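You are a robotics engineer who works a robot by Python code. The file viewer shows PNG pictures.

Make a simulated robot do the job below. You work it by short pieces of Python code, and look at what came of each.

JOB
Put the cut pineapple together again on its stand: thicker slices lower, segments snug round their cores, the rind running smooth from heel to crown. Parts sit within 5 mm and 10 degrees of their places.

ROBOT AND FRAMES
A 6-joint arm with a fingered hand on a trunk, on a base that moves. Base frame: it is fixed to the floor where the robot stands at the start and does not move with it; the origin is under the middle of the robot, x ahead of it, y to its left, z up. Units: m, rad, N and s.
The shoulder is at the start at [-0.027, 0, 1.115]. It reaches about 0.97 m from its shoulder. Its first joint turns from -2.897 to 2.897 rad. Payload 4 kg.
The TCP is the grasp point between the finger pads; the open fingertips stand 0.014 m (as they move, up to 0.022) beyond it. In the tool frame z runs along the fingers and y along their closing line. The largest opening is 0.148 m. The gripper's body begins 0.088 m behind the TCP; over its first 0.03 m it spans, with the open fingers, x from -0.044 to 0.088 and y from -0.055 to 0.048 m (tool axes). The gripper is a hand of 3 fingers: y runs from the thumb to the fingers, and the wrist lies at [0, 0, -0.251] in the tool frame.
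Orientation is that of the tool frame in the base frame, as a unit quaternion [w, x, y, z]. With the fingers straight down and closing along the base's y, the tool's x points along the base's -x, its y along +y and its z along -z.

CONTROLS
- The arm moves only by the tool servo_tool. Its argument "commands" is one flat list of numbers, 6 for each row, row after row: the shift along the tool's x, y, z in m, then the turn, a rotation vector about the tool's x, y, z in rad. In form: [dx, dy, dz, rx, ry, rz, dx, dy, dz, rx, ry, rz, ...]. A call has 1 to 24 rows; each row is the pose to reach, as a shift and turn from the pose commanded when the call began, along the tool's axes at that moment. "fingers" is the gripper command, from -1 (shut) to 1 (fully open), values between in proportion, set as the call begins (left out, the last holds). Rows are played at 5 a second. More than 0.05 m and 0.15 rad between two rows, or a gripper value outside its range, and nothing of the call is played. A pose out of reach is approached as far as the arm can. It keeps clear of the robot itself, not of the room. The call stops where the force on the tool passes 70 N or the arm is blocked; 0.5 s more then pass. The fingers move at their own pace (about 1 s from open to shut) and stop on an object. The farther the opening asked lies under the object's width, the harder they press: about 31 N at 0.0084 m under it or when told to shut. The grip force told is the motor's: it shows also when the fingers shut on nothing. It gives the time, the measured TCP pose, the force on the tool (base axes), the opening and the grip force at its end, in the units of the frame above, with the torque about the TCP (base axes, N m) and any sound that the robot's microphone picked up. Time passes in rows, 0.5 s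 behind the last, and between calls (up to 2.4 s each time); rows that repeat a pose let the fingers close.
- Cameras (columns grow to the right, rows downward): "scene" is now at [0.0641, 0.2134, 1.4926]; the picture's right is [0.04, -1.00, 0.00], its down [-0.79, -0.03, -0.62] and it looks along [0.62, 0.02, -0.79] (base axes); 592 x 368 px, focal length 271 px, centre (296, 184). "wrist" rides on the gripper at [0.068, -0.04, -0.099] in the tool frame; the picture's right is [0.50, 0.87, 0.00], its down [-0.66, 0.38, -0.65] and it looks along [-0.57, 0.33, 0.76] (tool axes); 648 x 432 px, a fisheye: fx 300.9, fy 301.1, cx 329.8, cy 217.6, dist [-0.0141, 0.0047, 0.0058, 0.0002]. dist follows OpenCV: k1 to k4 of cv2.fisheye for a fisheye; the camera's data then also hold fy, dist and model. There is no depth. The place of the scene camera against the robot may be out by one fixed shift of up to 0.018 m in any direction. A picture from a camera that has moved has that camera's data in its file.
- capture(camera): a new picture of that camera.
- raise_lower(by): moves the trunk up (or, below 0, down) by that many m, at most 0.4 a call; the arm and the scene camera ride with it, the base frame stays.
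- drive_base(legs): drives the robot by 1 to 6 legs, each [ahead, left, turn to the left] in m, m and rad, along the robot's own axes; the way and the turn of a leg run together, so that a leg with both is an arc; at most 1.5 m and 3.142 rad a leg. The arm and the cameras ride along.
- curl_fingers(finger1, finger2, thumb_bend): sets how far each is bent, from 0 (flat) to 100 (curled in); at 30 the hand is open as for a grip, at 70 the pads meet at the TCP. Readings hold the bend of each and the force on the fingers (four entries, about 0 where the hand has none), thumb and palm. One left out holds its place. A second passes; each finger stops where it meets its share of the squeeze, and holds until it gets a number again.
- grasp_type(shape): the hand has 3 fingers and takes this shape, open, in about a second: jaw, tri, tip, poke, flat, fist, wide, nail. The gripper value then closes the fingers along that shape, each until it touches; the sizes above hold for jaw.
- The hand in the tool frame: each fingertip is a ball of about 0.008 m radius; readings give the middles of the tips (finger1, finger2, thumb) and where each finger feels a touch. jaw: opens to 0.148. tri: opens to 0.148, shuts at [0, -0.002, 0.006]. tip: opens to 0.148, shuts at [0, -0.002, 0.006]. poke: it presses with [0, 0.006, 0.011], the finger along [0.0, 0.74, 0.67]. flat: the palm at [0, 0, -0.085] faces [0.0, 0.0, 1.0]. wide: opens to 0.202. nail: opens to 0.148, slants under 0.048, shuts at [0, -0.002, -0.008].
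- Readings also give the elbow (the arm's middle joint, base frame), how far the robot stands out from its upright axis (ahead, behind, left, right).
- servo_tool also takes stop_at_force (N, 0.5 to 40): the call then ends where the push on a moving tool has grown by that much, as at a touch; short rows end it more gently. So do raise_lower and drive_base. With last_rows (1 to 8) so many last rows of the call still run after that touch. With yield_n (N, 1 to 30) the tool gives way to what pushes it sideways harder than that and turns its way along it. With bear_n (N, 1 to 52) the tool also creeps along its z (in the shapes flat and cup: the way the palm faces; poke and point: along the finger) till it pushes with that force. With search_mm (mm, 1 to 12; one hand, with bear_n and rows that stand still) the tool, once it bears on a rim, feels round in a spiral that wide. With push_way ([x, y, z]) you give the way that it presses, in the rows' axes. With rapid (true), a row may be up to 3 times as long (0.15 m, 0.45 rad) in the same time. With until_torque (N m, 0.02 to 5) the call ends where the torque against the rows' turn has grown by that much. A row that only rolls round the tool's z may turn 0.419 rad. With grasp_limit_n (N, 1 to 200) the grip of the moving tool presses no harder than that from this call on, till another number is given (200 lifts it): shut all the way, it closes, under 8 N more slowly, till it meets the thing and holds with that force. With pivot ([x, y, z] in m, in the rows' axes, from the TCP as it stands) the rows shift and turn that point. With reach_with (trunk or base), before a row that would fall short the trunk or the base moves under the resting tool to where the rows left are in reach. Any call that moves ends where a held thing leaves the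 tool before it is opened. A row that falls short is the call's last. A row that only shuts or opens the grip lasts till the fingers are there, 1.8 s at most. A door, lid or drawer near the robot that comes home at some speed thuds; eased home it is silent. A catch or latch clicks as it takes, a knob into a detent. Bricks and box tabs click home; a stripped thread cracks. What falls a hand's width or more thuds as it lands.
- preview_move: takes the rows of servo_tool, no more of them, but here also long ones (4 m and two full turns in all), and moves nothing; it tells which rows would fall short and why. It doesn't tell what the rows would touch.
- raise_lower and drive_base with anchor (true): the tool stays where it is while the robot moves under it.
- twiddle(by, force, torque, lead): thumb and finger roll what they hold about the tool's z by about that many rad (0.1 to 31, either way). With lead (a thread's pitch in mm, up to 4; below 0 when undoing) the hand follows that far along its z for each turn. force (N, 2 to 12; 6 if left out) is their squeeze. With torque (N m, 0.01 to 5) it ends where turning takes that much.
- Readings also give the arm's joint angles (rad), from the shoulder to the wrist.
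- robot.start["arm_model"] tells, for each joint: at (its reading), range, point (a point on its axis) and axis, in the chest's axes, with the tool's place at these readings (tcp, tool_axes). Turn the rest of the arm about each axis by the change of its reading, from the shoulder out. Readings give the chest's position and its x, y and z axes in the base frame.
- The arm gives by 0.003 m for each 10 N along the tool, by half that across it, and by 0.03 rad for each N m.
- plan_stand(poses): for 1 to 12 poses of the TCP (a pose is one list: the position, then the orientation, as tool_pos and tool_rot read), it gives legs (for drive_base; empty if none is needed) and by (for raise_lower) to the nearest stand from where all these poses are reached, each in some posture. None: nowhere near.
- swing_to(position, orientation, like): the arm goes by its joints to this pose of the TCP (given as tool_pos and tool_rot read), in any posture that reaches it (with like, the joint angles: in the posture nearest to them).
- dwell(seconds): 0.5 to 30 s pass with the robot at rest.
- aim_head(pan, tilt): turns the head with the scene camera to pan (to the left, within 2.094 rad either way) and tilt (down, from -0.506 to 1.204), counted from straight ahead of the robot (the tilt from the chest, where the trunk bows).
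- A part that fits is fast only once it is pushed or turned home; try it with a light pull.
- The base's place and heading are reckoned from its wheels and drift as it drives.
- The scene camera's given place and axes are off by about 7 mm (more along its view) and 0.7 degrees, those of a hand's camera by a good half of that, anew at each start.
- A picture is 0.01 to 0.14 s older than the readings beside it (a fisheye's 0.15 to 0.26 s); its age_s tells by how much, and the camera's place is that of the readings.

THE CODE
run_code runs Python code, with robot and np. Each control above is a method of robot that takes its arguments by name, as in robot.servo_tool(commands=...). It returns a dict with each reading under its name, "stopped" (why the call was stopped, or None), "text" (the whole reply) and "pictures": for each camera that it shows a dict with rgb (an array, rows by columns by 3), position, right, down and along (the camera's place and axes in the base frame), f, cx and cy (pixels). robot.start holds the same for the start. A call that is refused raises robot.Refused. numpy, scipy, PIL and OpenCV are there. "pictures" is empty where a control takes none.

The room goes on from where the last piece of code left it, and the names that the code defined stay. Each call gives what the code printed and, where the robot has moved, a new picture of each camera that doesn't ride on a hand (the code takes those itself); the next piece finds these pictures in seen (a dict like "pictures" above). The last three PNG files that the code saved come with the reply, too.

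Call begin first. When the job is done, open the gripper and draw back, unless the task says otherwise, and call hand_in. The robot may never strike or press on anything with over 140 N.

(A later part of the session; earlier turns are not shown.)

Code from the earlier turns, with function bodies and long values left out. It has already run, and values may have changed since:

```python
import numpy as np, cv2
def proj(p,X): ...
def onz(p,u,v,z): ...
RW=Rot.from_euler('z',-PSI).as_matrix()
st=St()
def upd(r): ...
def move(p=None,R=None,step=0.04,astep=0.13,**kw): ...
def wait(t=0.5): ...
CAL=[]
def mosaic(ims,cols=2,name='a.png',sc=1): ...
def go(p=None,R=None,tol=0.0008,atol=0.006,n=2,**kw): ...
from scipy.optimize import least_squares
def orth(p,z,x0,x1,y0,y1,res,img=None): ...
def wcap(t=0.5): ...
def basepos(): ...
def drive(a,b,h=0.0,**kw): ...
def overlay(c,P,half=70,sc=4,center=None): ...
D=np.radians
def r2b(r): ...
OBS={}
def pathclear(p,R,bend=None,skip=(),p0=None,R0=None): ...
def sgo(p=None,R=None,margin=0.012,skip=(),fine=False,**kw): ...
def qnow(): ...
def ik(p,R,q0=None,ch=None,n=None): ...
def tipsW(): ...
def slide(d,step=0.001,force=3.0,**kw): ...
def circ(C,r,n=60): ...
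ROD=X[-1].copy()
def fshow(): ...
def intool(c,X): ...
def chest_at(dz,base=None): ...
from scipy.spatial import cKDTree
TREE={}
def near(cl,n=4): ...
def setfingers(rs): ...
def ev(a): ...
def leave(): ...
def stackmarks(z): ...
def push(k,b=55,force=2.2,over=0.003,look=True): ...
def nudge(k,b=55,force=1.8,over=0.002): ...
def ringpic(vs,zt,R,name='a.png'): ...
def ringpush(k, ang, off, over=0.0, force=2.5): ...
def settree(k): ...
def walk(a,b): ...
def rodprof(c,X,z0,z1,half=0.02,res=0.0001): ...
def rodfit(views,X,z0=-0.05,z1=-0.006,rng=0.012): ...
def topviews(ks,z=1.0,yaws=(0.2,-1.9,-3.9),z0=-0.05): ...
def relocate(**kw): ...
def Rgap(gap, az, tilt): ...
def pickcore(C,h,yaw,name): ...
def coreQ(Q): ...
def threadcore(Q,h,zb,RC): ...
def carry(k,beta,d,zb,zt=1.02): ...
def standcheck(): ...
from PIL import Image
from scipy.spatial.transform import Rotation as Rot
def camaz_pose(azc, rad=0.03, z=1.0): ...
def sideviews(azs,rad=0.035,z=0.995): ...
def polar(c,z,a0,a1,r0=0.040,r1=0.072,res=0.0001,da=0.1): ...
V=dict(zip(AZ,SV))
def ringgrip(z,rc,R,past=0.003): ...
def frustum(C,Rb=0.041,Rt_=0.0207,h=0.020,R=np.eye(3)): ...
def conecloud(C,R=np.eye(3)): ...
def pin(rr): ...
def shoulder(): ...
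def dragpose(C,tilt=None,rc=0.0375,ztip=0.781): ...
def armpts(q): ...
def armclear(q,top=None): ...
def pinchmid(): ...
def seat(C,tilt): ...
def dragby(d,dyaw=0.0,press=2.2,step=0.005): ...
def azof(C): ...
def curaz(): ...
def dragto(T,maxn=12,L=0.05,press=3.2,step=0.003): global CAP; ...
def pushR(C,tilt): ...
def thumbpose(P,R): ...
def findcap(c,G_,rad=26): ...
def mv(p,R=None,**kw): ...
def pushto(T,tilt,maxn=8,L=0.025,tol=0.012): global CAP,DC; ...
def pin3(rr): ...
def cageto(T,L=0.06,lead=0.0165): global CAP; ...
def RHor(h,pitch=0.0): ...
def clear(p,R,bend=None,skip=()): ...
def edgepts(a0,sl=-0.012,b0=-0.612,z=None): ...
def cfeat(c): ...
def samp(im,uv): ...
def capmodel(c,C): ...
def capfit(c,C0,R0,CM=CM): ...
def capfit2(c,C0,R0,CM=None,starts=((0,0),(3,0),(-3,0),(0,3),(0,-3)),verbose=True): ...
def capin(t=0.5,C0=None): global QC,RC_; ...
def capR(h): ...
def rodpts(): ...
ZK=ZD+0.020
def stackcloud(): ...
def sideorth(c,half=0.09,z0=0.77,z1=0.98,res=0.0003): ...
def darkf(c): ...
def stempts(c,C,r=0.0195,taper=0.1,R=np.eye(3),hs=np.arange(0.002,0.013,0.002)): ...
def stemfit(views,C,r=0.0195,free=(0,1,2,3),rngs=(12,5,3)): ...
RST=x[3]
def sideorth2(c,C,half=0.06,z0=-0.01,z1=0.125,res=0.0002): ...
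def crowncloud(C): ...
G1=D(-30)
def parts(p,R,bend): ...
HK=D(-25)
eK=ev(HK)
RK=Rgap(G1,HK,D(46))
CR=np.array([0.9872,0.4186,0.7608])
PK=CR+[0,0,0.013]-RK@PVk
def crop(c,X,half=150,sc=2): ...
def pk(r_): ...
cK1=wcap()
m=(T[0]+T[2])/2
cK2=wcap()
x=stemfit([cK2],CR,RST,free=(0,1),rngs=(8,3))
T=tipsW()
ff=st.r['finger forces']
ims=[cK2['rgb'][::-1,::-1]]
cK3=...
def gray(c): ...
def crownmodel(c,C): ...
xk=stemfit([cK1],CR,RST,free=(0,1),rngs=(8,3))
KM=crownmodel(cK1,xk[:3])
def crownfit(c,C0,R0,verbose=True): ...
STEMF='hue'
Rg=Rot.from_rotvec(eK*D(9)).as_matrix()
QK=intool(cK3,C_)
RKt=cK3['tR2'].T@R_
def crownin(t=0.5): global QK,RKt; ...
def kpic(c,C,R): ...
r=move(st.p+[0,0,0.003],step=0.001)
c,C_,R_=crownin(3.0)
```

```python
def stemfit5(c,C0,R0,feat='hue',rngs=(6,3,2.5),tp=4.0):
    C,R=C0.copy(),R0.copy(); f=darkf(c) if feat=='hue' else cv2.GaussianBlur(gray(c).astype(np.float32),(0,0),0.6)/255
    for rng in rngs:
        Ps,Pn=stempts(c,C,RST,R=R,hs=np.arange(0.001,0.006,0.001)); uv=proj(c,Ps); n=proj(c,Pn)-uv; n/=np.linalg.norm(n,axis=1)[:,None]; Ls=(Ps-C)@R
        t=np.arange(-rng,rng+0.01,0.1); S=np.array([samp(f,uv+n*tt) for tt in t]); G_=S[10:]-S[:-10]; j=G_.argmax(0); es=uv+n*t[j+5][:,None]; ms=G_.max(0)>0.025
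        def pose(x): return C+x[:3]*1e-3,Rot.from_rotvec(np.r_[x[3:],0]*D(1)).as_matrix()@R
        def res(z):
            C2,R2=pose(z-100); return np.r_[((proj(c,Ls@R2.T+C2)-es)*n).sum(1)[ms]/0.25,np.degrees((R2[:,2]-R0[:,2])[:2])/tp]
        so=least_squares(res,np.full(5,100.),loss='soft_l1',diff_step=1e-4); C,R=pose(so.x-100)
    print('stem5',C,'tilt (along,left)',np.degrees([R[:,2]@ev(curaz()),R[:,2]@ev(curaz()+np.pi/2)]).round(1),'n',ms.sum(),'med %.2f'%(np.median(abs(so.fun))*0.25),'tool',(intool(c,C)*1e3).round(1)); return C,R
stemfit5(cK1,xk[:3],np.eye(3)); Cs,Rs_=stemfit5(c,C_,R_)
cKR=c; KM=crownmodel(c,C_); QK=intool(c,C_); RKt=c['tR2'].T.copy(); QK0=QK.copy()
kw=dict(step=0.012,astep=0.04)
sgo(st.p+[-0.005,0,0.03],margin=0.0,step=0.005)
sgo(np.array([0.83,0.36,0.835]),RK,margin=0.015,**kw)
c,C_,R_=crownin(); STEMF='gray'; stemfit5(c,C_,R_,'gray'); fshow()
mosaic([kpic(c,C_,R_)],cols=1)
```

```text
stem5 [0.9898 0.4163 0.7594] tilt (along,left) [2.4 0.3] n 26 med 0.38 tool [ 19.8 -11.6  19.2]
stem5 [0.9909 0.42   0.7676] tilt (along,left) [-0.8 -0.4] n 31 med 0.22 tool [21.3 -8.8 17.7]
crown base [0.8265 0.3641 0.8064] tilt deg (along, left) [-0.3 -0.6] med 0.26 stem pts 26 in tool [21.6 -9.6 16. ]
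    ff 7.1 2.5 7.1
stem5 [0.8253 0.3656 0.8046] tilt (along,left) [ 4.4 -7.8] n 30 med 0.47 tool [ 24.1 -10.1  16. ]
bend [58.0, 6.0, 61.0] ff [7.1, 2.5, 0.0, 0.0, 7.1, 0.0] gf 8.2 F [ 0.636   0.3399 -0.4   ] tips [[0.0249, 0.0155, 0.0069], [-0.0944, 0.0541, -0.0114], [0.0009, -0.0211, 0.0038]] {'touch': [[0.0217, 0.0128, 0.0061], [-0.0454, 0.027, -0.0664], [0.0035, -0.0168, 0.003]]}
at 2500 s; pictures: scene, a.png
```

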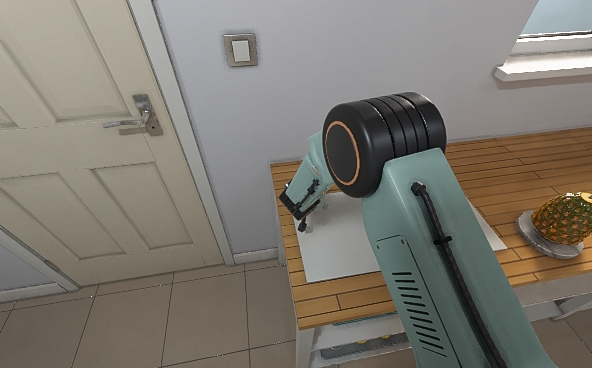

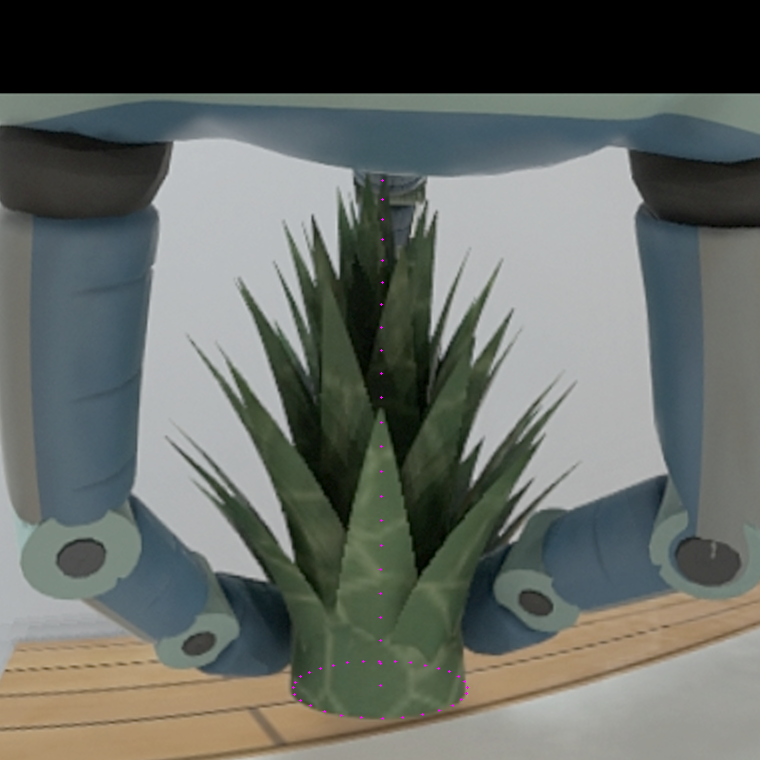

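```python
STEMF='hue'
def KR(h): return Rot.from_euler('z',h-HK).as_matrix()@RK
QK=np.array([0.0223,-0.0099,0.0151]); print(QK@(RK.T@eK))
for base in [(0.08,-0.17),(0.0,-0.17),(0.05,-0.25)]:
    ch=chest_at(0,np.r_[base,0.0]); a=np.arctan2(ROD[1]-base[1],ROD[0]-base[0]+0.03); q=qnow(); print(base,np.degrees(a).round())
    q=ik(st.p-np.r_[basepos()[:2]-base,0],RK,q0=q,ch=ch)[0]
    for p,R in [(np.array([0.66,-0.18,1.03]),KR(a-D(20))),(np.r_[ROD[:2],0.98]-KR(a-D(30))@QK,KR(a-D(30))),(np.r_[ROD[:2],ZK]-KR(a-D(30))@QK,KR(a-D(30)))]:
        o=ik(p,R,q0=q,ch=ch); q=o[0]; print('   ',q.round(2),o[1],o[2].min(),o[3])
```

```text
-0.005992024994306957
(0.08, -0.17) -19.0
    [-0.23  0.35  1.87 -1.31  0.66  0.91] 0.0 0.69 0.54
    [ 0.15  0.32  2.02 -1.56  0.47  1.07] 0.0 0.55 0.47
    [ 0.15  0.4   2.03 -1.76  0.48  1.29] 0.0 0.53 0.47
(0.0, -0.17) -17.0
    [-0.19  0.51  1.58 -1.17  0.64  0.66] 0.0 0.84 0.53
    [ 0.14  0.47  1.74 -1.33  0.47  0.78] 0.0 0.82 0.47
    [ 0.14  0.54  1.76 -1.5   0.46  0.98] 0.0 0.81 0.46
(0.05, -0.25) -11.0
    [-0.34  0.42  1.76 -1.27  0.66  0.82] 0.0 0.78 0.54
    [ 0.    0.33  1.99 -1.55  0.49  1.04] 0.0 0.57 0.49
    [ 0.    0.42  2.01 -1.74  0.5   1.25] 0.0 0.56 0.49
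at 2500 s; pictures: none, as the robot has not moved
```

```python
r=drive(0.03,-0.17,stop_at_force=8); print(r['stopped'],basepos(),st.p); fshow()
RKt0=RKt.copy(); QKf=QK.copy()
c,C_,R_=crownin()
a=azof(ROD); HS=a-D(32); RS_=KR(HS); eS=ev(HS); nS=ev(HS+np.pi/2); print(np.degrees(a),np.degrees(HS))
if np.linalg.norm(st.p[:2]-[0.67,-0.12])<0.04:
    sgo(np.r_[st.p[:2],1.02],KR(D(-32)),margin=0.02,**kw)
    c,C_,R_=crownin()
upd(robot.aim_head(pan=-0.55,tilt=0.7))
mosaic([kpic(c,C_,R_)],cols=1); Image.fromarray(cv2.resize(c['rgb'],None,fx=2,fy=2)[::-1,::-1]).save('b.png')
```

```text
base [ 0.025 -0.171] 0.001 chest [-0.0315 -0.1682  1.1159] pitch 0.144 out [0.71, 0.286, 0.345, 0.26] travel [-0.263, 0.054]
None [ 0.025 -0.171  0.001] [ 0.6639 -0.121   0.8354]
bend [58.0, 6.0, 61.0] ff [7.0, 2.4, 0.0, 0.0, 7.0, 0.0] gf 8.6 F [-0.129   0.1826 -1.    ] tips [[0.0249, 0.0155, 0.0069], [-0.0944, 0.0541, -0.0114], [0.0009, -0.0211, 0.0038]] {'touch': [[0.0216, 0.0121, 0.0061], [-0.045, 0.0267, -0.066], [0.0034, -0.0172, 0.0029]]}
crown base [ 0.6604 -0.1153  0.8075] tilt deg (along, left) [-0.9 -0.5] med 0.48 stem pts 20 in tool [21.4 -9.5 15.8]
    ff 7.0 2.5 7.0
-17.9961095287555 -49.996109528755504
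crown base [ 0.6594 -0.1159  0.9911] tilt deg (along, left) [-0.3 -0.2] med 0.49 stem pts 22 in tool [21.6 -9.4 16. ]
    ff 7.1 2.5 7.0
at 2516 s; pictures: scene, a.png, b.png
```

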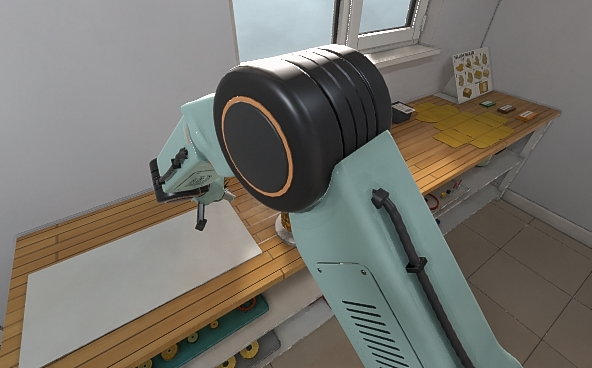

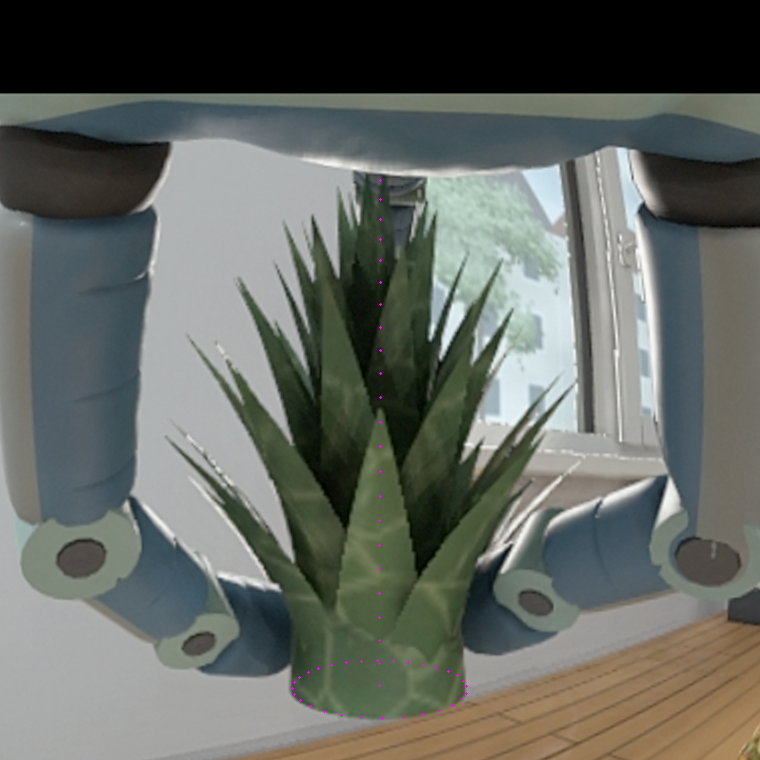

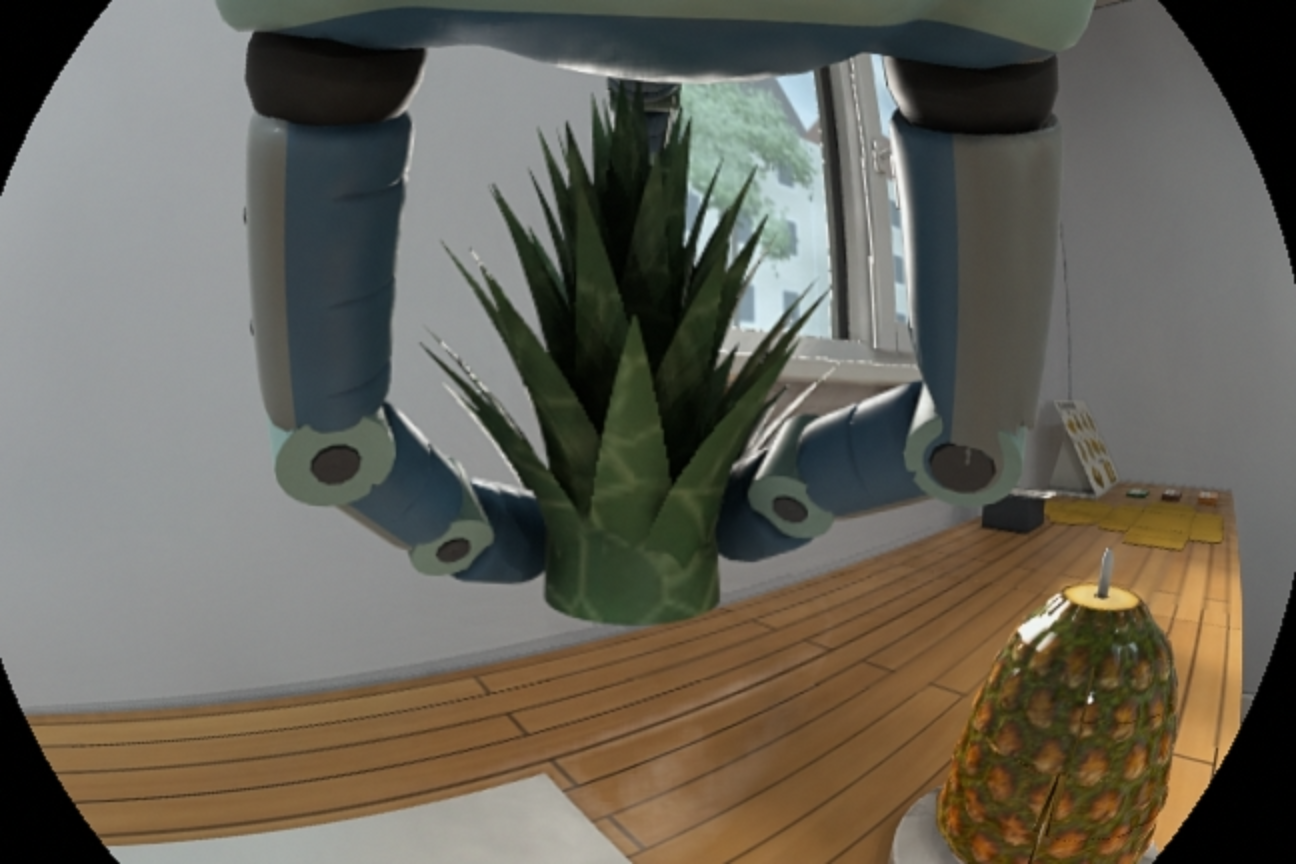

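```python
QK=QKf.copy()*0.6+0.4*QK; QKf=QK.copy(); print(QK)
RW_=[]
for dh,lat,back in [(0,0.05,0.02),(0,-0.055,0.01),(0,0,0.0)]:
    R=KR(HS+D(dh)); p=np.r_[(ROD+nS*lat-eS*back)[:2],0.990]-R@QK
    sgo(p,R,margin=0.012,**kw); RW_.append(wcap())
old=ROD.copy(); xy=rodfit(RW_,ROD,z0=-0.021,z1=-0.007,rng=0.016); print((xy-old[:2])*1e3)
def rodpts(xy=None): xy=ROD[:2] if xy is None else xy; return np.r_[[np.r_[xy,z] for z in np.arange(ZK,ROD[2]+1e-4,0.003)],circ(np.r_[xy,ZK],0.0205,40)]
mosaic([overlay(c,rodpts(xy),75,4,center=proj(c,np.r_[xy,0.96]))[::-1,::-1] for c in RW_],cols=3)
```

```text
[ 0.022  -0.0097  0.0155]
rod [ 0.6167 -0.3559] (offset mm, score, rival) [(0.3, 8.4, 2.6), (0.2, 14.2, 2.9), (-0.4, 13.0, 3.0)]
[10.4  8.8]
at 2525 s; pictures: scene, a.png
```

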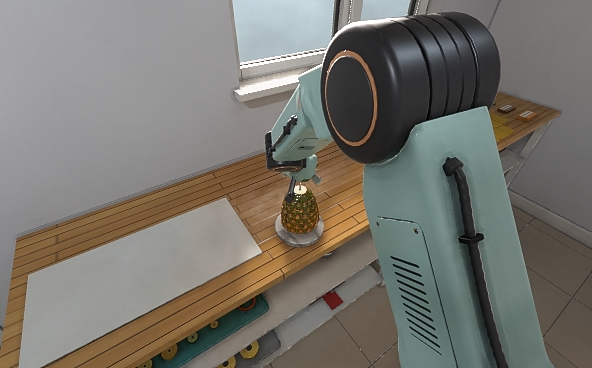

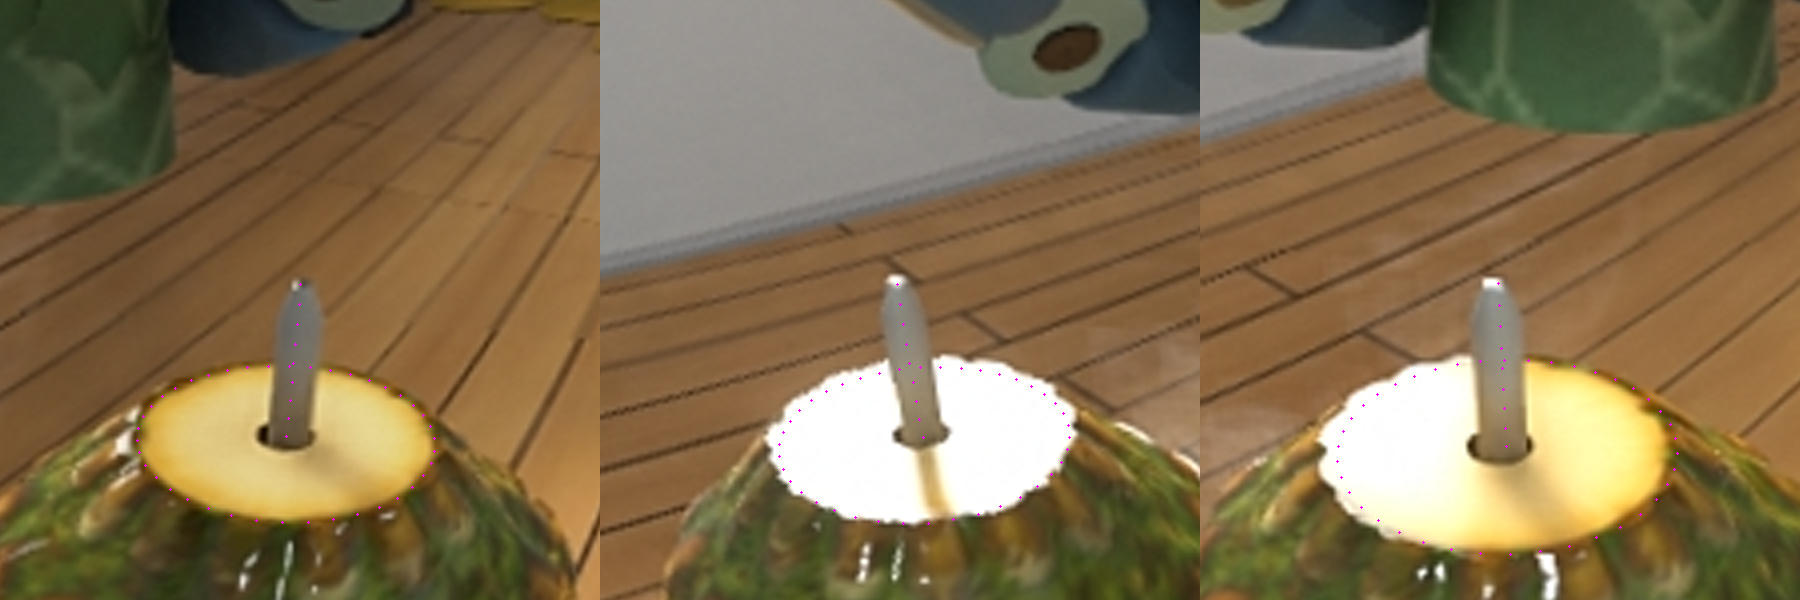

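```python
ROD[:2]=xy; TREE['body']=cKDTree(stackcloud())
go(np.r_[ROD[:2],ROD[2]+0.016]-RS_@QK,RS_,step=0.006,astep=0.03)
go(np.r_[ROD[:2],ROD[2]+0.007]-RS_@QK,RS_,step=0.003,astep=0.03)
def aimerr():
    c=wcap(); g,sc,n,rgt=rodprof(c,ROD,-0.021,-0.008); m=abs(g)<0.003; lat=g[m][sc[m].argmax()]
    B=c['tp2']+c['tR2']@QK; e=ROD[:2]+rgt[:2]*lat-B[:2]; print('rod lateral in view %.1f'%(lat*1e3),'error along %.1f left %.1f, above tip %.1f'%(e@eS[:2]*1e3,e@nS[:2]*1e3,(B[2]-ROD[2])*1e3)); return c,e
c,e=aimerr()
mosaic([overlay(c,np.r_[rodpts(),circ(c['tp2']+c['tR2']@QK,RST,40),circ(c['tp2']+c['tR2']@QK,0.004,12)],80,6,center=proj(c,ROD))[::-1,::-1]],cols=1)
```

```text
rod lateral in view -0.1 error along 0.8 left 0.6, above tip 7.8
at 2528 s; pictures: scene, a.png
```

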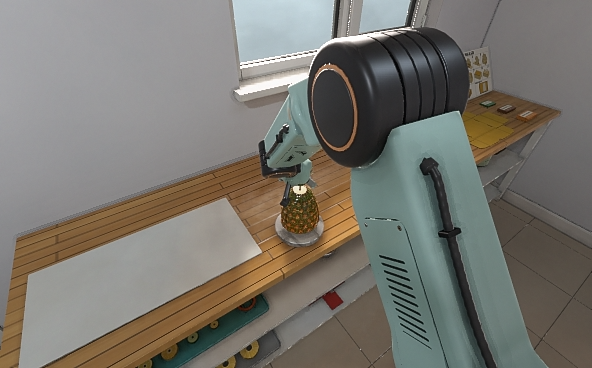

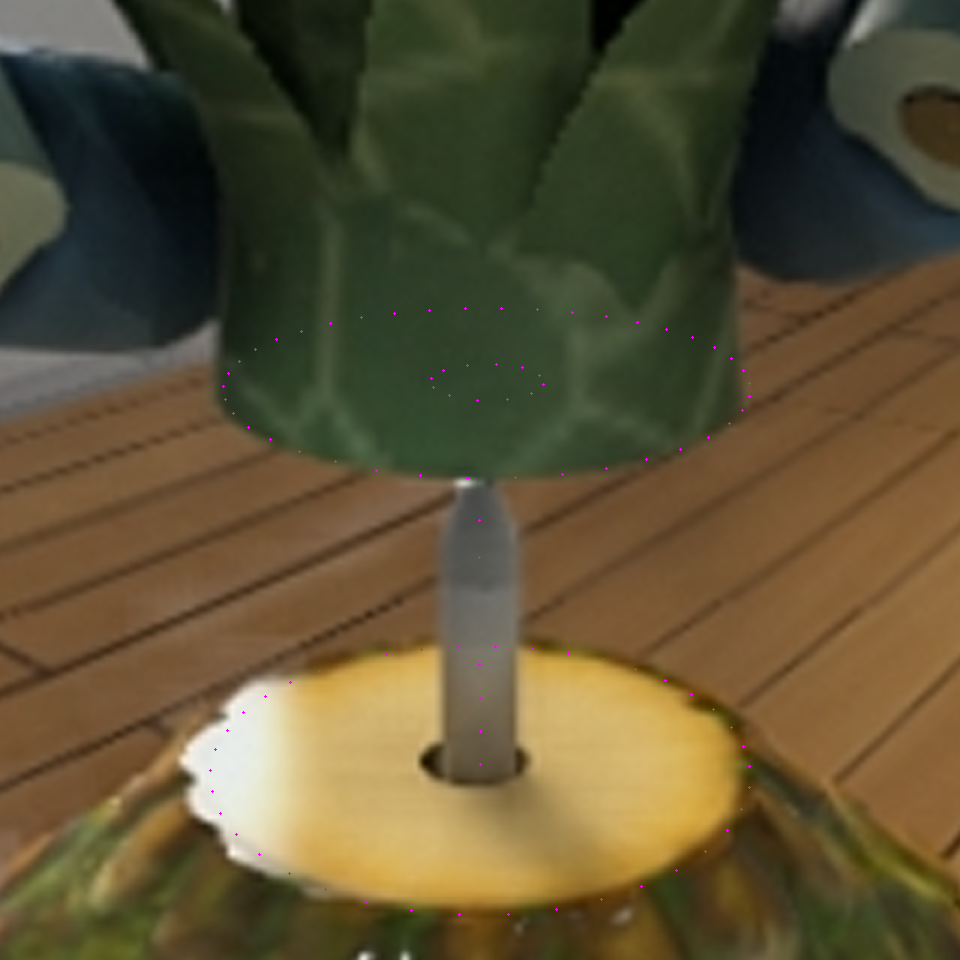

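```python
QK=QK+RS_.T@(nS*0.0005)
r=slide(eS*0.0006+[0,0,-0.007],step=0.0006,force=1.6); print(r['stopped'],((st.p+st.R@QK-ROD)*1e3).round(1))
if not r['stopped']:
    r=slide([0,0,-0.009],step=0.0005,force=1.6); print(r['stopped'],((st.p+st.R@QK-ROD)*1e3).round(1))
print(wait(0.6)['mean force']); fshow(); c=wcap()
mosaic([overlay(c,np.r_[rodpts(),circ(c['tp2']+c['tR2']@QK,RST,40)],150,3,center=proj(c,ROD+[0,0,0.02]))[::-1,::-1]],cols=1)
```

```text
None [ 0.  -0.3  2. ]
STOPPED: stopped in row 17: the force on the tool changed by as much as was asked; the commanded pose now lies on the row's line, as far along as the tool got
stopped in row 17: the force on the tool changed by as much as was asked; the commanded pose now lies on the row's line, as far along as the tool got [-0.5  0.1 -7.1]
[1.02, -0.92, 0.49]
bend [58.0, 6.0, 61.0] ff [7.5, 2.7, 0.0, 0.0, 7.3, 0.0] gf 8.9 F [ 0.9569 -0.9667 -0.1   ] tips [[0.0255, 0.0167, 0.0084], [-0.0944, 0.0541, -0.0114], [0.0009, -0.0211, 0.0038]] {'touch': [[0.0227, 0.0115, 0.0063], [-0.0452, 0.0271, -0.0663], [0.003, -0.0173, 0.0035]]}
at 2537 s; pictures: scene, a.png
```

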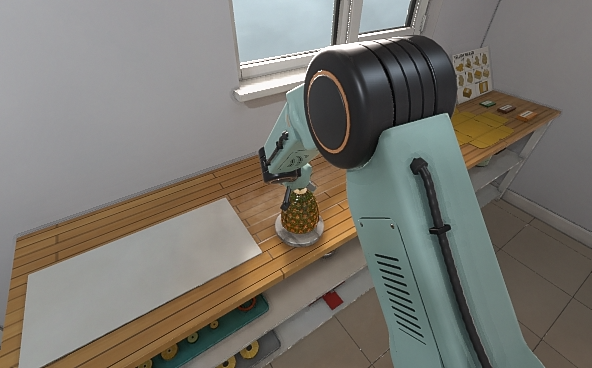

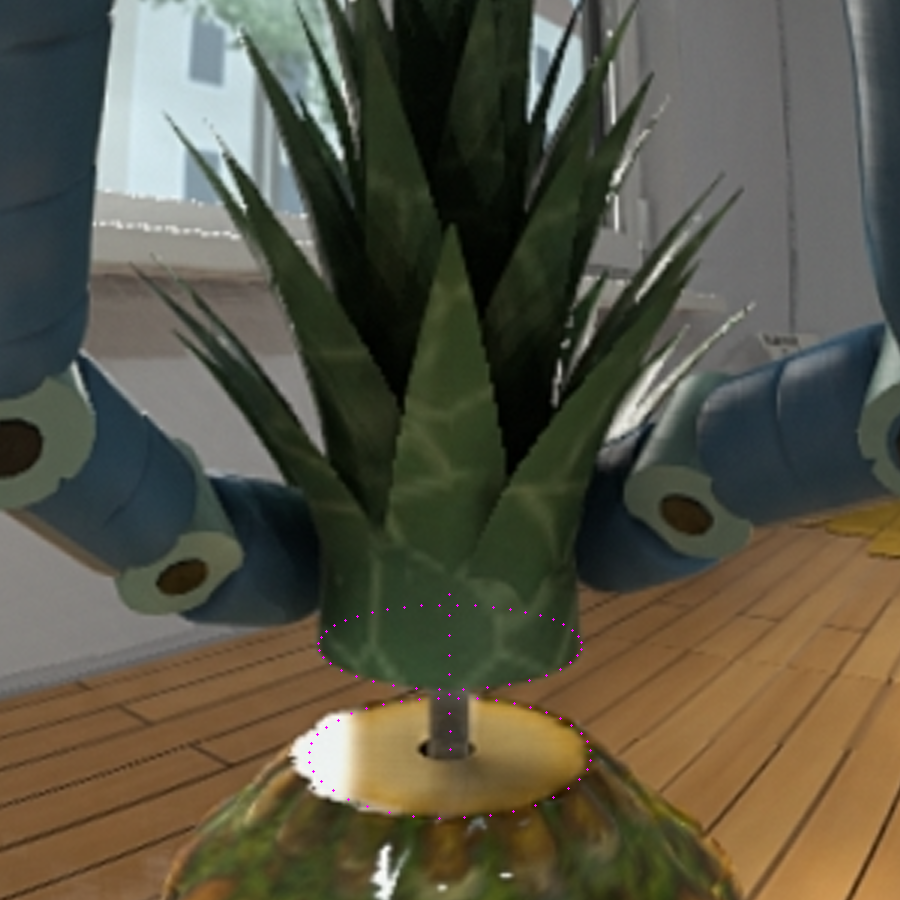

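```python
for i in range(7):
    F=RW@np.array(wait(0.5)['mean force']); B=st.p+st.R@QK; gap=B[2]-ZK
    print('gap %.1f mm'%(gap*1e3),'F',F.round(2),'off',((B-ROD)[:2]*1e3).round(1))
    if F[2]>1.0 and gap<0.003: break
    if F[2]>3: break
    lat=F[:2]*0.0007 if np.linalg.norm(F[:2])>0.6 else np.zeros(2)
    r=slide(np.r_[lat,-min(0.008,max(gap+0.001,0.0015))],step=0.0005,force=2.0)
fshow(); c=wcap()
mosaic([overlay(c,np.r_[rodpts(),circ(c['tp2']+c['tR2']@QK,RST,40)],150,3,center=proj(c,ROD+[0,0,0.01]))[::-1,::-1]],cols=1)
```

```text
gap 17.2 mm F [ 0.52 -0.85  0.07] off [-0.5  0.1]
gap 8.4 mm F [ 0.39 -0.1  -0.78] off [ 0.8 -0.5]
gap 1.2 mm F [-0.31 -0.09 -0.69] off [ 0.4 -0.2]
STOPPED: stopped in row 5: the force on the tool changed by as much as was asked; the commanded pose now lies on the row's line, as far along as the tool got
gap 1.0 mm F [-0.04  0.17  0.56] off [0.3 0.7]
STOPPED: stopped in row 5: the force on the tool changed by as much as was asked; the commanded pose now lies on the row's line, as far along as the tool got
gap 0.6 mm F [-0.09 -0.32  1.01] off [-0.   0.5]
bend [58.0, 6.0, 61.0] ff [7.4, 3.1, 0.0, 0.0, 7.4, 0.0] gf 9.1 F [ 1.2276 -0.8849  0.2   ] tips [[0.0251, 0.0154, 0.0071], [-0.0944, 0.0541, -0.0114], [0.0009, -0.0211, 0.0038]] {'touch': [[0.0218, 0.0125, 0.0058], [-0.045, 0.0261, -0.0654], [0.003, -0.017, 0.0028]]}
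at 2550 s; pictures: scene, a.png
```

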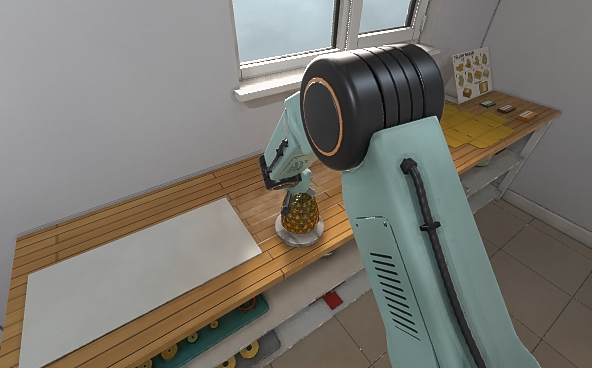

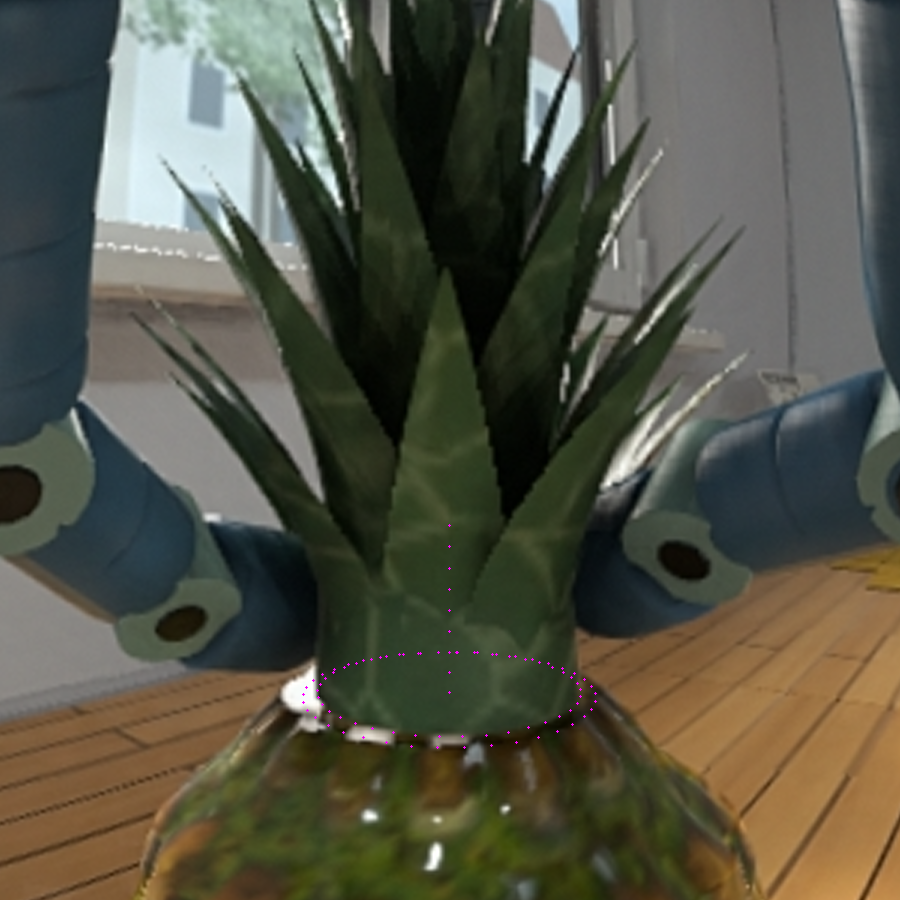

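```python
upd(robot.curl_fingers(finger1=float(r2b(0.031)),finger2=0.0,thumb_bend=float(r2b(0.0265)))); fshow()
upd(robot.curl_fingers(finger1=float(r2b(0.043)),finger2=0.0,thumb_bend=float(r2b(0.040)))); fshow()
CRT=np.r_[ROD[:2],ZK]; TREE['crown']=cKDTree(crowncloud(CRT)); print(near(clear(st.p+[0,0,0.008],st.R)))
r=mv(st.p+[0,0,0.008],step=0.001,stop_at_force=3.0); print(r['stopped'],r['finger forces']); c1=wcap()
r=mv(st.p-eS*0.04+[0,0,0.002],step=0.002,stop_at_force=3.0); print(r['stopped'],r['finger forces'])
if not r['stopped']: r=mv(st.p-eS*0.07,step=0.008,stop_at_force=3.0); print(r['stopped'])
c2=wcap()
def sideorth(c,half=0.09,z0=0.75,z1=1.07,res=0.0004):
    n=np.r_[(ROD-c['position'])[:2],0]; n/=np.linalg.norm(n); rgt=np.cross(n,[0,0,1.0])
    U,Z=np.meshgrid(np.arange(-half,half,res),np.arange(z1,z0,-res)); X=np.r_[ROD[:2],0]+U[...,None]*rgt+Z[...,None]*np.array([0,0,1.0])
    uv=proj(c,X).astype(np.float32); im=cv2.remap(c['rgb'],uv[...,0],uv[...,1],cv2.INTER_CUBIC); im=(255*(im/255.)**0.8).astype(np.uint8); im[::8,im.shape[1]//2]=(255,0,255); return im
mosaic([sideorth(c1),sideorth(c2)],cols=2)
```

```text
bend [56.0, 0.0, 60.0] ff [2.9, 5.2, 0.0, 0.0, 2.9, 0.0] gf 5.4 F [0.337  0.8405 2.9   ] tips [[0.0295, 0.0171, 0.0066], [-0.0977, 0.0565, -0.014], [-0.0001, -0.0236, 0.0025]] {'touch': [[0.0234, 0.0142, 0.0051], [-0.0482, 0.0282, -0.0595], [0.0042, -0.0178, 0.0032]]}
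bend [52.0, 0.0, 52.0] ff [0.2, 2.0, 0.1, 0.0, 0.0, 0.0] gf 1.2 F [-0.2771 -0.3053  2.5   ] tips [[0.0358, 0.0215, 0.0068], [-0.1, 0.0588, -0.0161], [-0.0003, -0.0369, 0.0049]] {'touch': [None, [-0.046, 0.0268, -0.0628], None]}
[('crown', 1.5), ('body', 12.7), ('rod', 22.1), ('plate', 164.9)]
None [0.1, 0.0, 0.1, 0.0, 0.0, 0.0]
None [0.0, 0.0, 0.0, 0.0, 0.0, 0.0]
None
at 2564 s; pictures: scene, a.png
```

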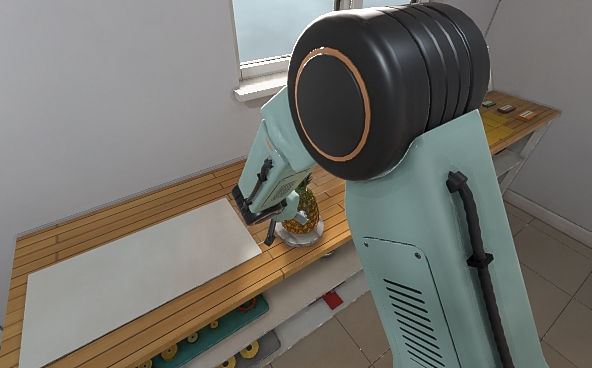

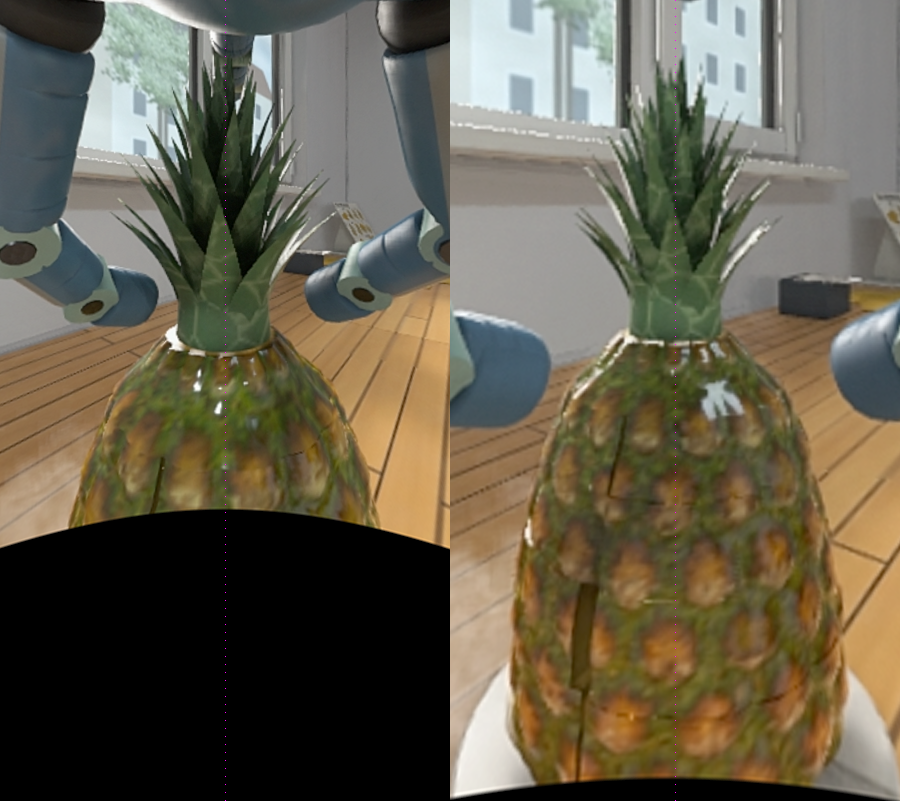

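```python
OBS['fruit']=(ROD,0.066,1.052)
setfingers([0.082,0.082,0.082]) if min(clear(st.p,st.R,bend=[30,30,30]).values())>0.01 else print('keep fingers',near(clear(st.p,st.R,bend=[30,30,30])))
import itertools
def pics(v,path,depth=0):
    if isinstance(v,dict) and 'rgb' in v: yield path,v
    elif isinstance(v,(list,tuple)) and depth<3 and len(v)<60:
        for i,w in enumerate(v): yield from pics(w,f'{path}[{i}]',depth+1)
    elif isinstance(v,dict) and depth<3:
        for k_,w in v.items(): yield from pics(w,f'{path}[{k_!r}]',depth+1)
seenid=set(); ALLP=[]
for k_,v in list(globals().items()):
    if k_ in('ALLP',): continue
    for path,c_ in pics(v,k_):
        if id(c_['rgb']) in seenid: continue
        seenid.add(id(c_['rgb'])); ALLP.append((path,c_))
print(len(ALLP))
for path,c_ in ALLP[:110]:
    pos=np.array(c_['position']); d=np.array([0.64,-0.33,0.78])-pos; ang=np.degrees(np.arccos(d@np.array(c_['along'])/np.linalg.norm(d)))
    if np.linalg.norm(d)<0.6 and ang<50: print(path,c_['rgb'].shape[:2],pos.round(2),round(ang))
```

```text
keep fingers [('fruit', -29.6), ('crown', 11.2), ('rod', 71.3), ('plate', 163.0)]
149
s['pictures']['wrist'] (432, 648) [ 0.33 -0.13  1.11] 43
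W0 (432, 648) [ 0.33 -0.13  1.11] 43
CAL[0] (432, 648) [ 0.51 -0.29  1.17] 31
CAL[1] (432, 648) [ 0.54 -0.1   1.1 ] 41
CAL[6] (432, 648) [ 0.56 -0.2   1.14] 20
CAL[7] (432, 648) [ 0.68 -0.22  1.14] 25
CAL[8] (432, 648) [ 0.73 -0.28  1.15] 17
CAL[9] (432, 648) [ 0.76 -0.33  1.15] 17
CAL[10] (432, 648) [ 0.73 -0.39  1.15] 22
CAL[11] (432, 648) [ 0.55 -0.38  1.14] 43
CAL[12] (432, 648) [ 0.51 -0.46  1.14] 16
CAL[13] (432, 648) [ 0.66 -0.47  1.14] 27
V[-130] (432, 648) [ 0.53 -0.45  1.09] 15
V[-170] (432, 648) [ 0.5  -0.38  1.1 ] 16
V[130] (432, 648) [ 0.54 -0.27  1.1 ] 23
V[70] (432, 648) [ 0.65 -0.26  1.09] 28
V[10] (432, 648) [ 0.72 -0.35  1.1 ] 28
V[-50] (432, 648) [ 0.68 -0.45  1.1 ] 22
V[-90] (432, 648) [ 0.6  -0.48  1.09] 17
SV[0] (432, 648) [ 0.52 -0.44  1.09] 14
SV[1] (432, 648) [ 0.59 -0.25  1.1 ] 26
SV[2] (432, 648) [ 0.71 -0.4   1.1 ] 25
SV2[5] (432, 648) [ 0.82 -0.02  0.98] 30
SV2[6] (432, 648) [0.68 0.01 0.98] 19
SV2[7] (432, 648) [ 0.76 -0.06  0.98] 50
SV2[8] (432, 648) [ 0.87 -0.08  1.  ] 45
vs[0] (432, 648) [ 0.65 -0.43  1.12] 27
vs[1] (432, 648) [ 0.65 -0.3   1.12] 35
vs[2] (432, 648) [ 0.53 -0.36  1.12] 24
views[16] (432, 648) [ 0.76 -0.59  0.97] 41
views[19] (432, 648) [ 0.58 -0.54  0.97] 44
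views[23] (432, 648) [ 0.66 -0.59  0.93] 24
views[24] (432, 648) [ 0.61 -0.54  0.92] 49
views[28] (432, 648) [ 0.75 -0.56  0.92] 33
views[29] (432, 648) [ 0.53 -0.39  1.1 ] 20
views[30] (432, 648) [ 0.57 -0.3   1.1 ] 32
views[31] (432, 648) [ 0.67 -0.32  1.1 ] 36
views[32] (432, 648) [ 0.68 -0.42  1.1 ] 29
views[33] (432, 648) [ 0.69 -0.35  1.1 ] 34
views[34] (432, 648) [ 0.64 -0.3   1.1 ] 35
views[35] (432, 648) [ 0.55 -0.32  1.1 ] 29
views[36] (432, 648) [ 0.54 -0.39  1.1 ] 21
views[37] (432, 648) [ 0.6  -0.45  1.1 ] 20
vw[10] (432, 648) [0.7  0.2  0.98] 28
SV3[6] (432, 648) [ 0.59 -0.54  1.02] 5
HV[0] (432, 648) [ 0.29 -0.67  0.92] 7
HV[1] (432, 648) [ 0.34 -0.71  0.92] 16
HV[2] (432, 648) [ 0.34 -0.63  0.91] 12
HV[3] (432, 648) [ 0.4  -0.67  0.92] 20
HV[4] (432, 648) [ 0.33 -0.69  0.85] 15
CV[2] (432, 648) [0.95 0.08 0.96] 49
c2 (432, 648) [ 0.47 -0.18  0.99] 40
cs (432, 648) [ 0.51 -0.13  0.89] 7
c3 (432, 648) [ 0.37 -0.68  0.81] 22
c4 (432, 648) [ 0.37 -0.68  0.8 ] 22
at 2564 s; pictures: none, as the robot has not moved
```

```python
ims=[]
for nm,c_ in [('CAL6',CAL[6]),('CAL8',CAL[8]),('CAL13',CAL[13]),('V-130',V[-130]),('V70',V[70]),('V10',V[10])]:
    im=orth(c_,0.782,0.48,0.78,-0.48,-0.18,0.0005)[0].copy(); cv2.putText(im,nm,(10,25),0,0.8,(255,255,255),2)
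    for a_ in np.arange(0.5,0.78,0.05): im[int((0.78-a_)/0.0005),::12]=(255,0,255)
    for b_ in np.arange(-0.45,-0.18,0.05): im[::12,int((-0.18-b_)/0.0005)]=(255,0,255)
    ims.append(im)
mosaic(ims,cols=3)
```

```text
at 2564 s; pictures: a.png
```

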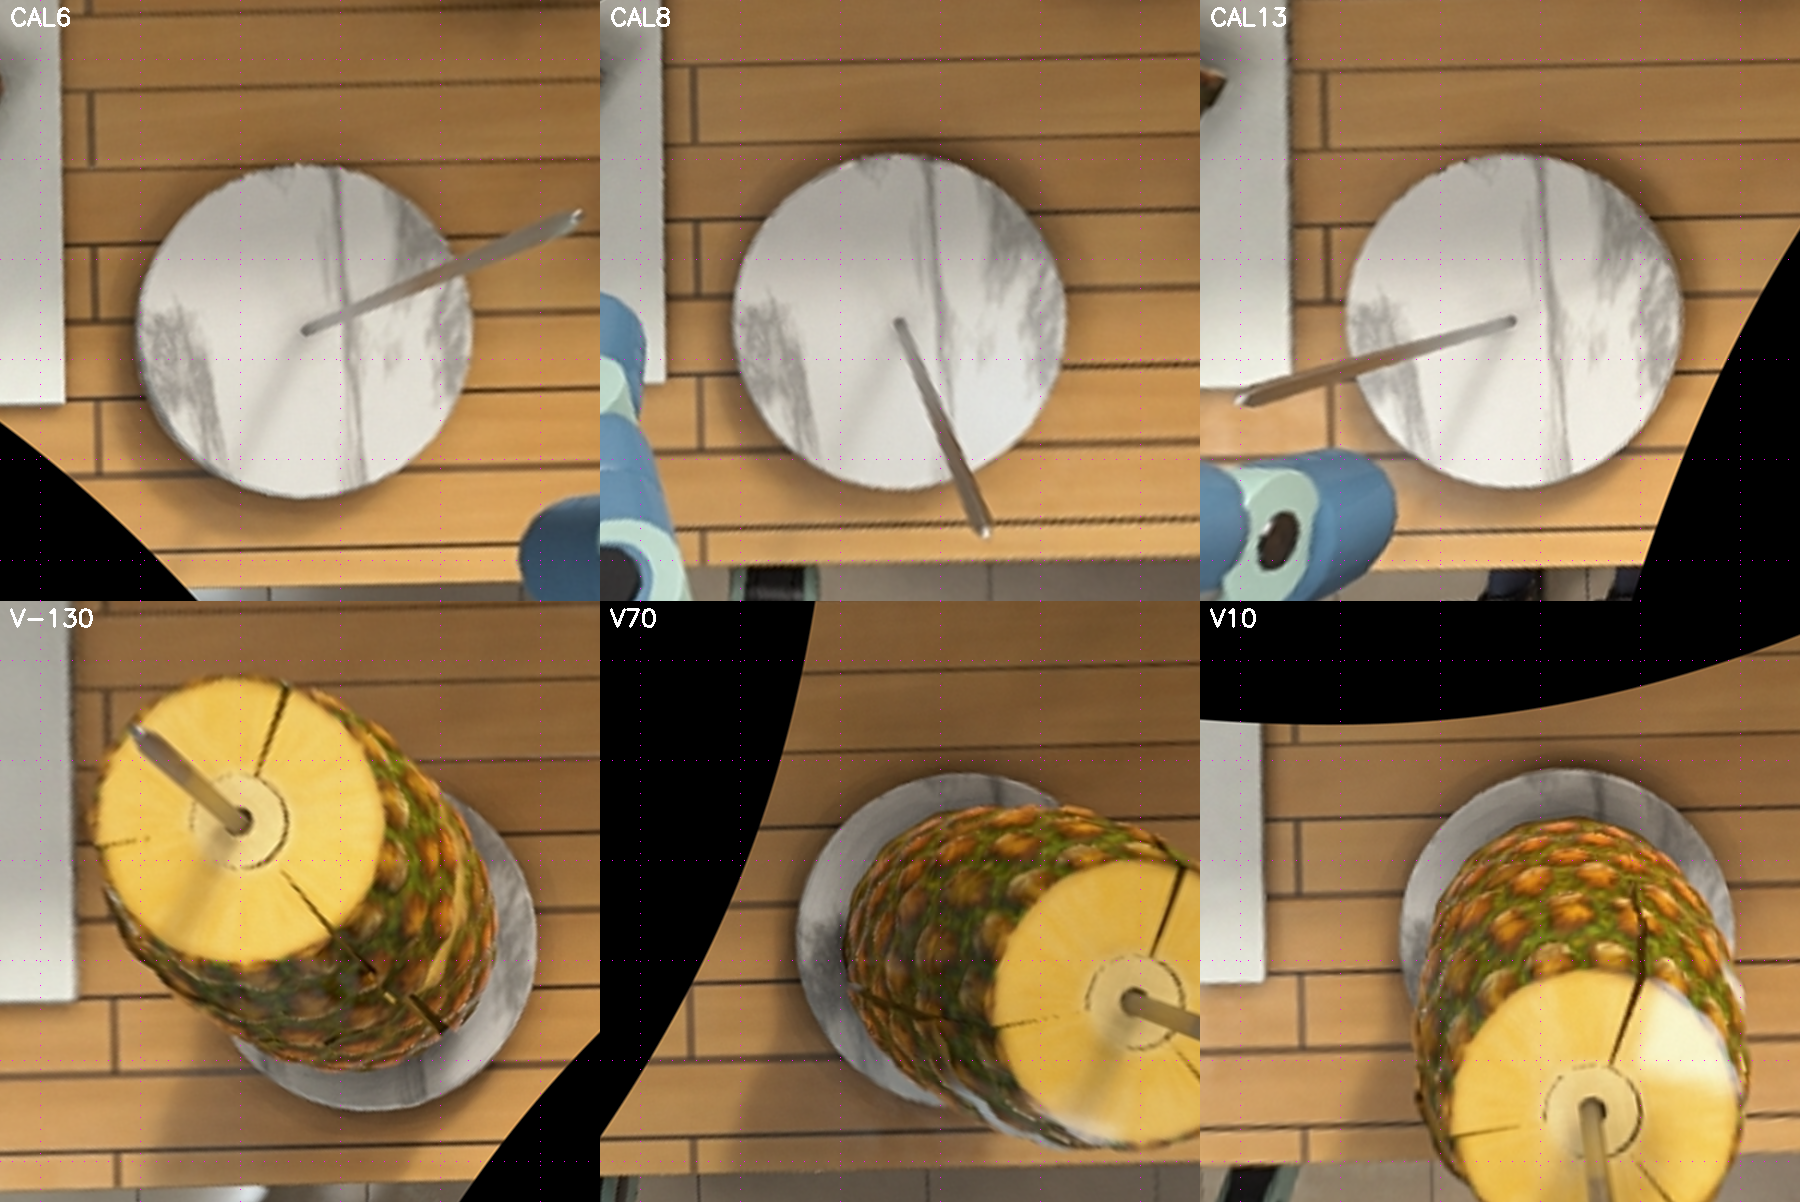

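```python
OBS.pop('fruit')
sgo(st.p-eS*0.07,margin=0.004,step=0.012)
setfingers([0.082]*3); OBS['fruit']=(ROD,0.066,1.052); print(near(clear(st.p,st.R)))
FV=[]
for h,back,z,t in [(-50,0.19,0.905,52),(-85,0.17,0.905,55)]:
    R=Rgap(G1,D(h),D(t)); p=np.r_[(ROD-ev(D(h))*back)[:2],z]; o=ik(p,R); print(o,pathclear(p,R))
    if o[1]<0.001 and o[2].min()>0.1 and o[3]>0.2 and pathclear(p,R)[1]>0.02:
        sgo(p,R,margin=0.02,step=0.015,astep=0.06); FV.append(wcap())
mosaic([sideorth(c,res=0.0003) for c in FV],cols=2)
```

```text
[('fruit', 39.5), ('rod', 123.3), ('table', 175.2), ('plate', 194.8)]
(array([-0.2827,  0.525 ,  2.2219, -1.7845,  0.8653,  1.7638]), 0.0, array([2.58, 1.53, 0.34, 1.08, 1.14, 1.24]), 0.76) ('fruit', np.float64(0.0411))
(array([-0.3052,  0.9101,  1.3097, -1.0224,  1.3097,  1.3084]), 0.0, array([2.55, 1.15, 0.45, 1.22, 0.7 , 1.32]), 0.9) ('fruit', np.float64(0.0433))
at 2572 s; pictures: scene, a.png
```

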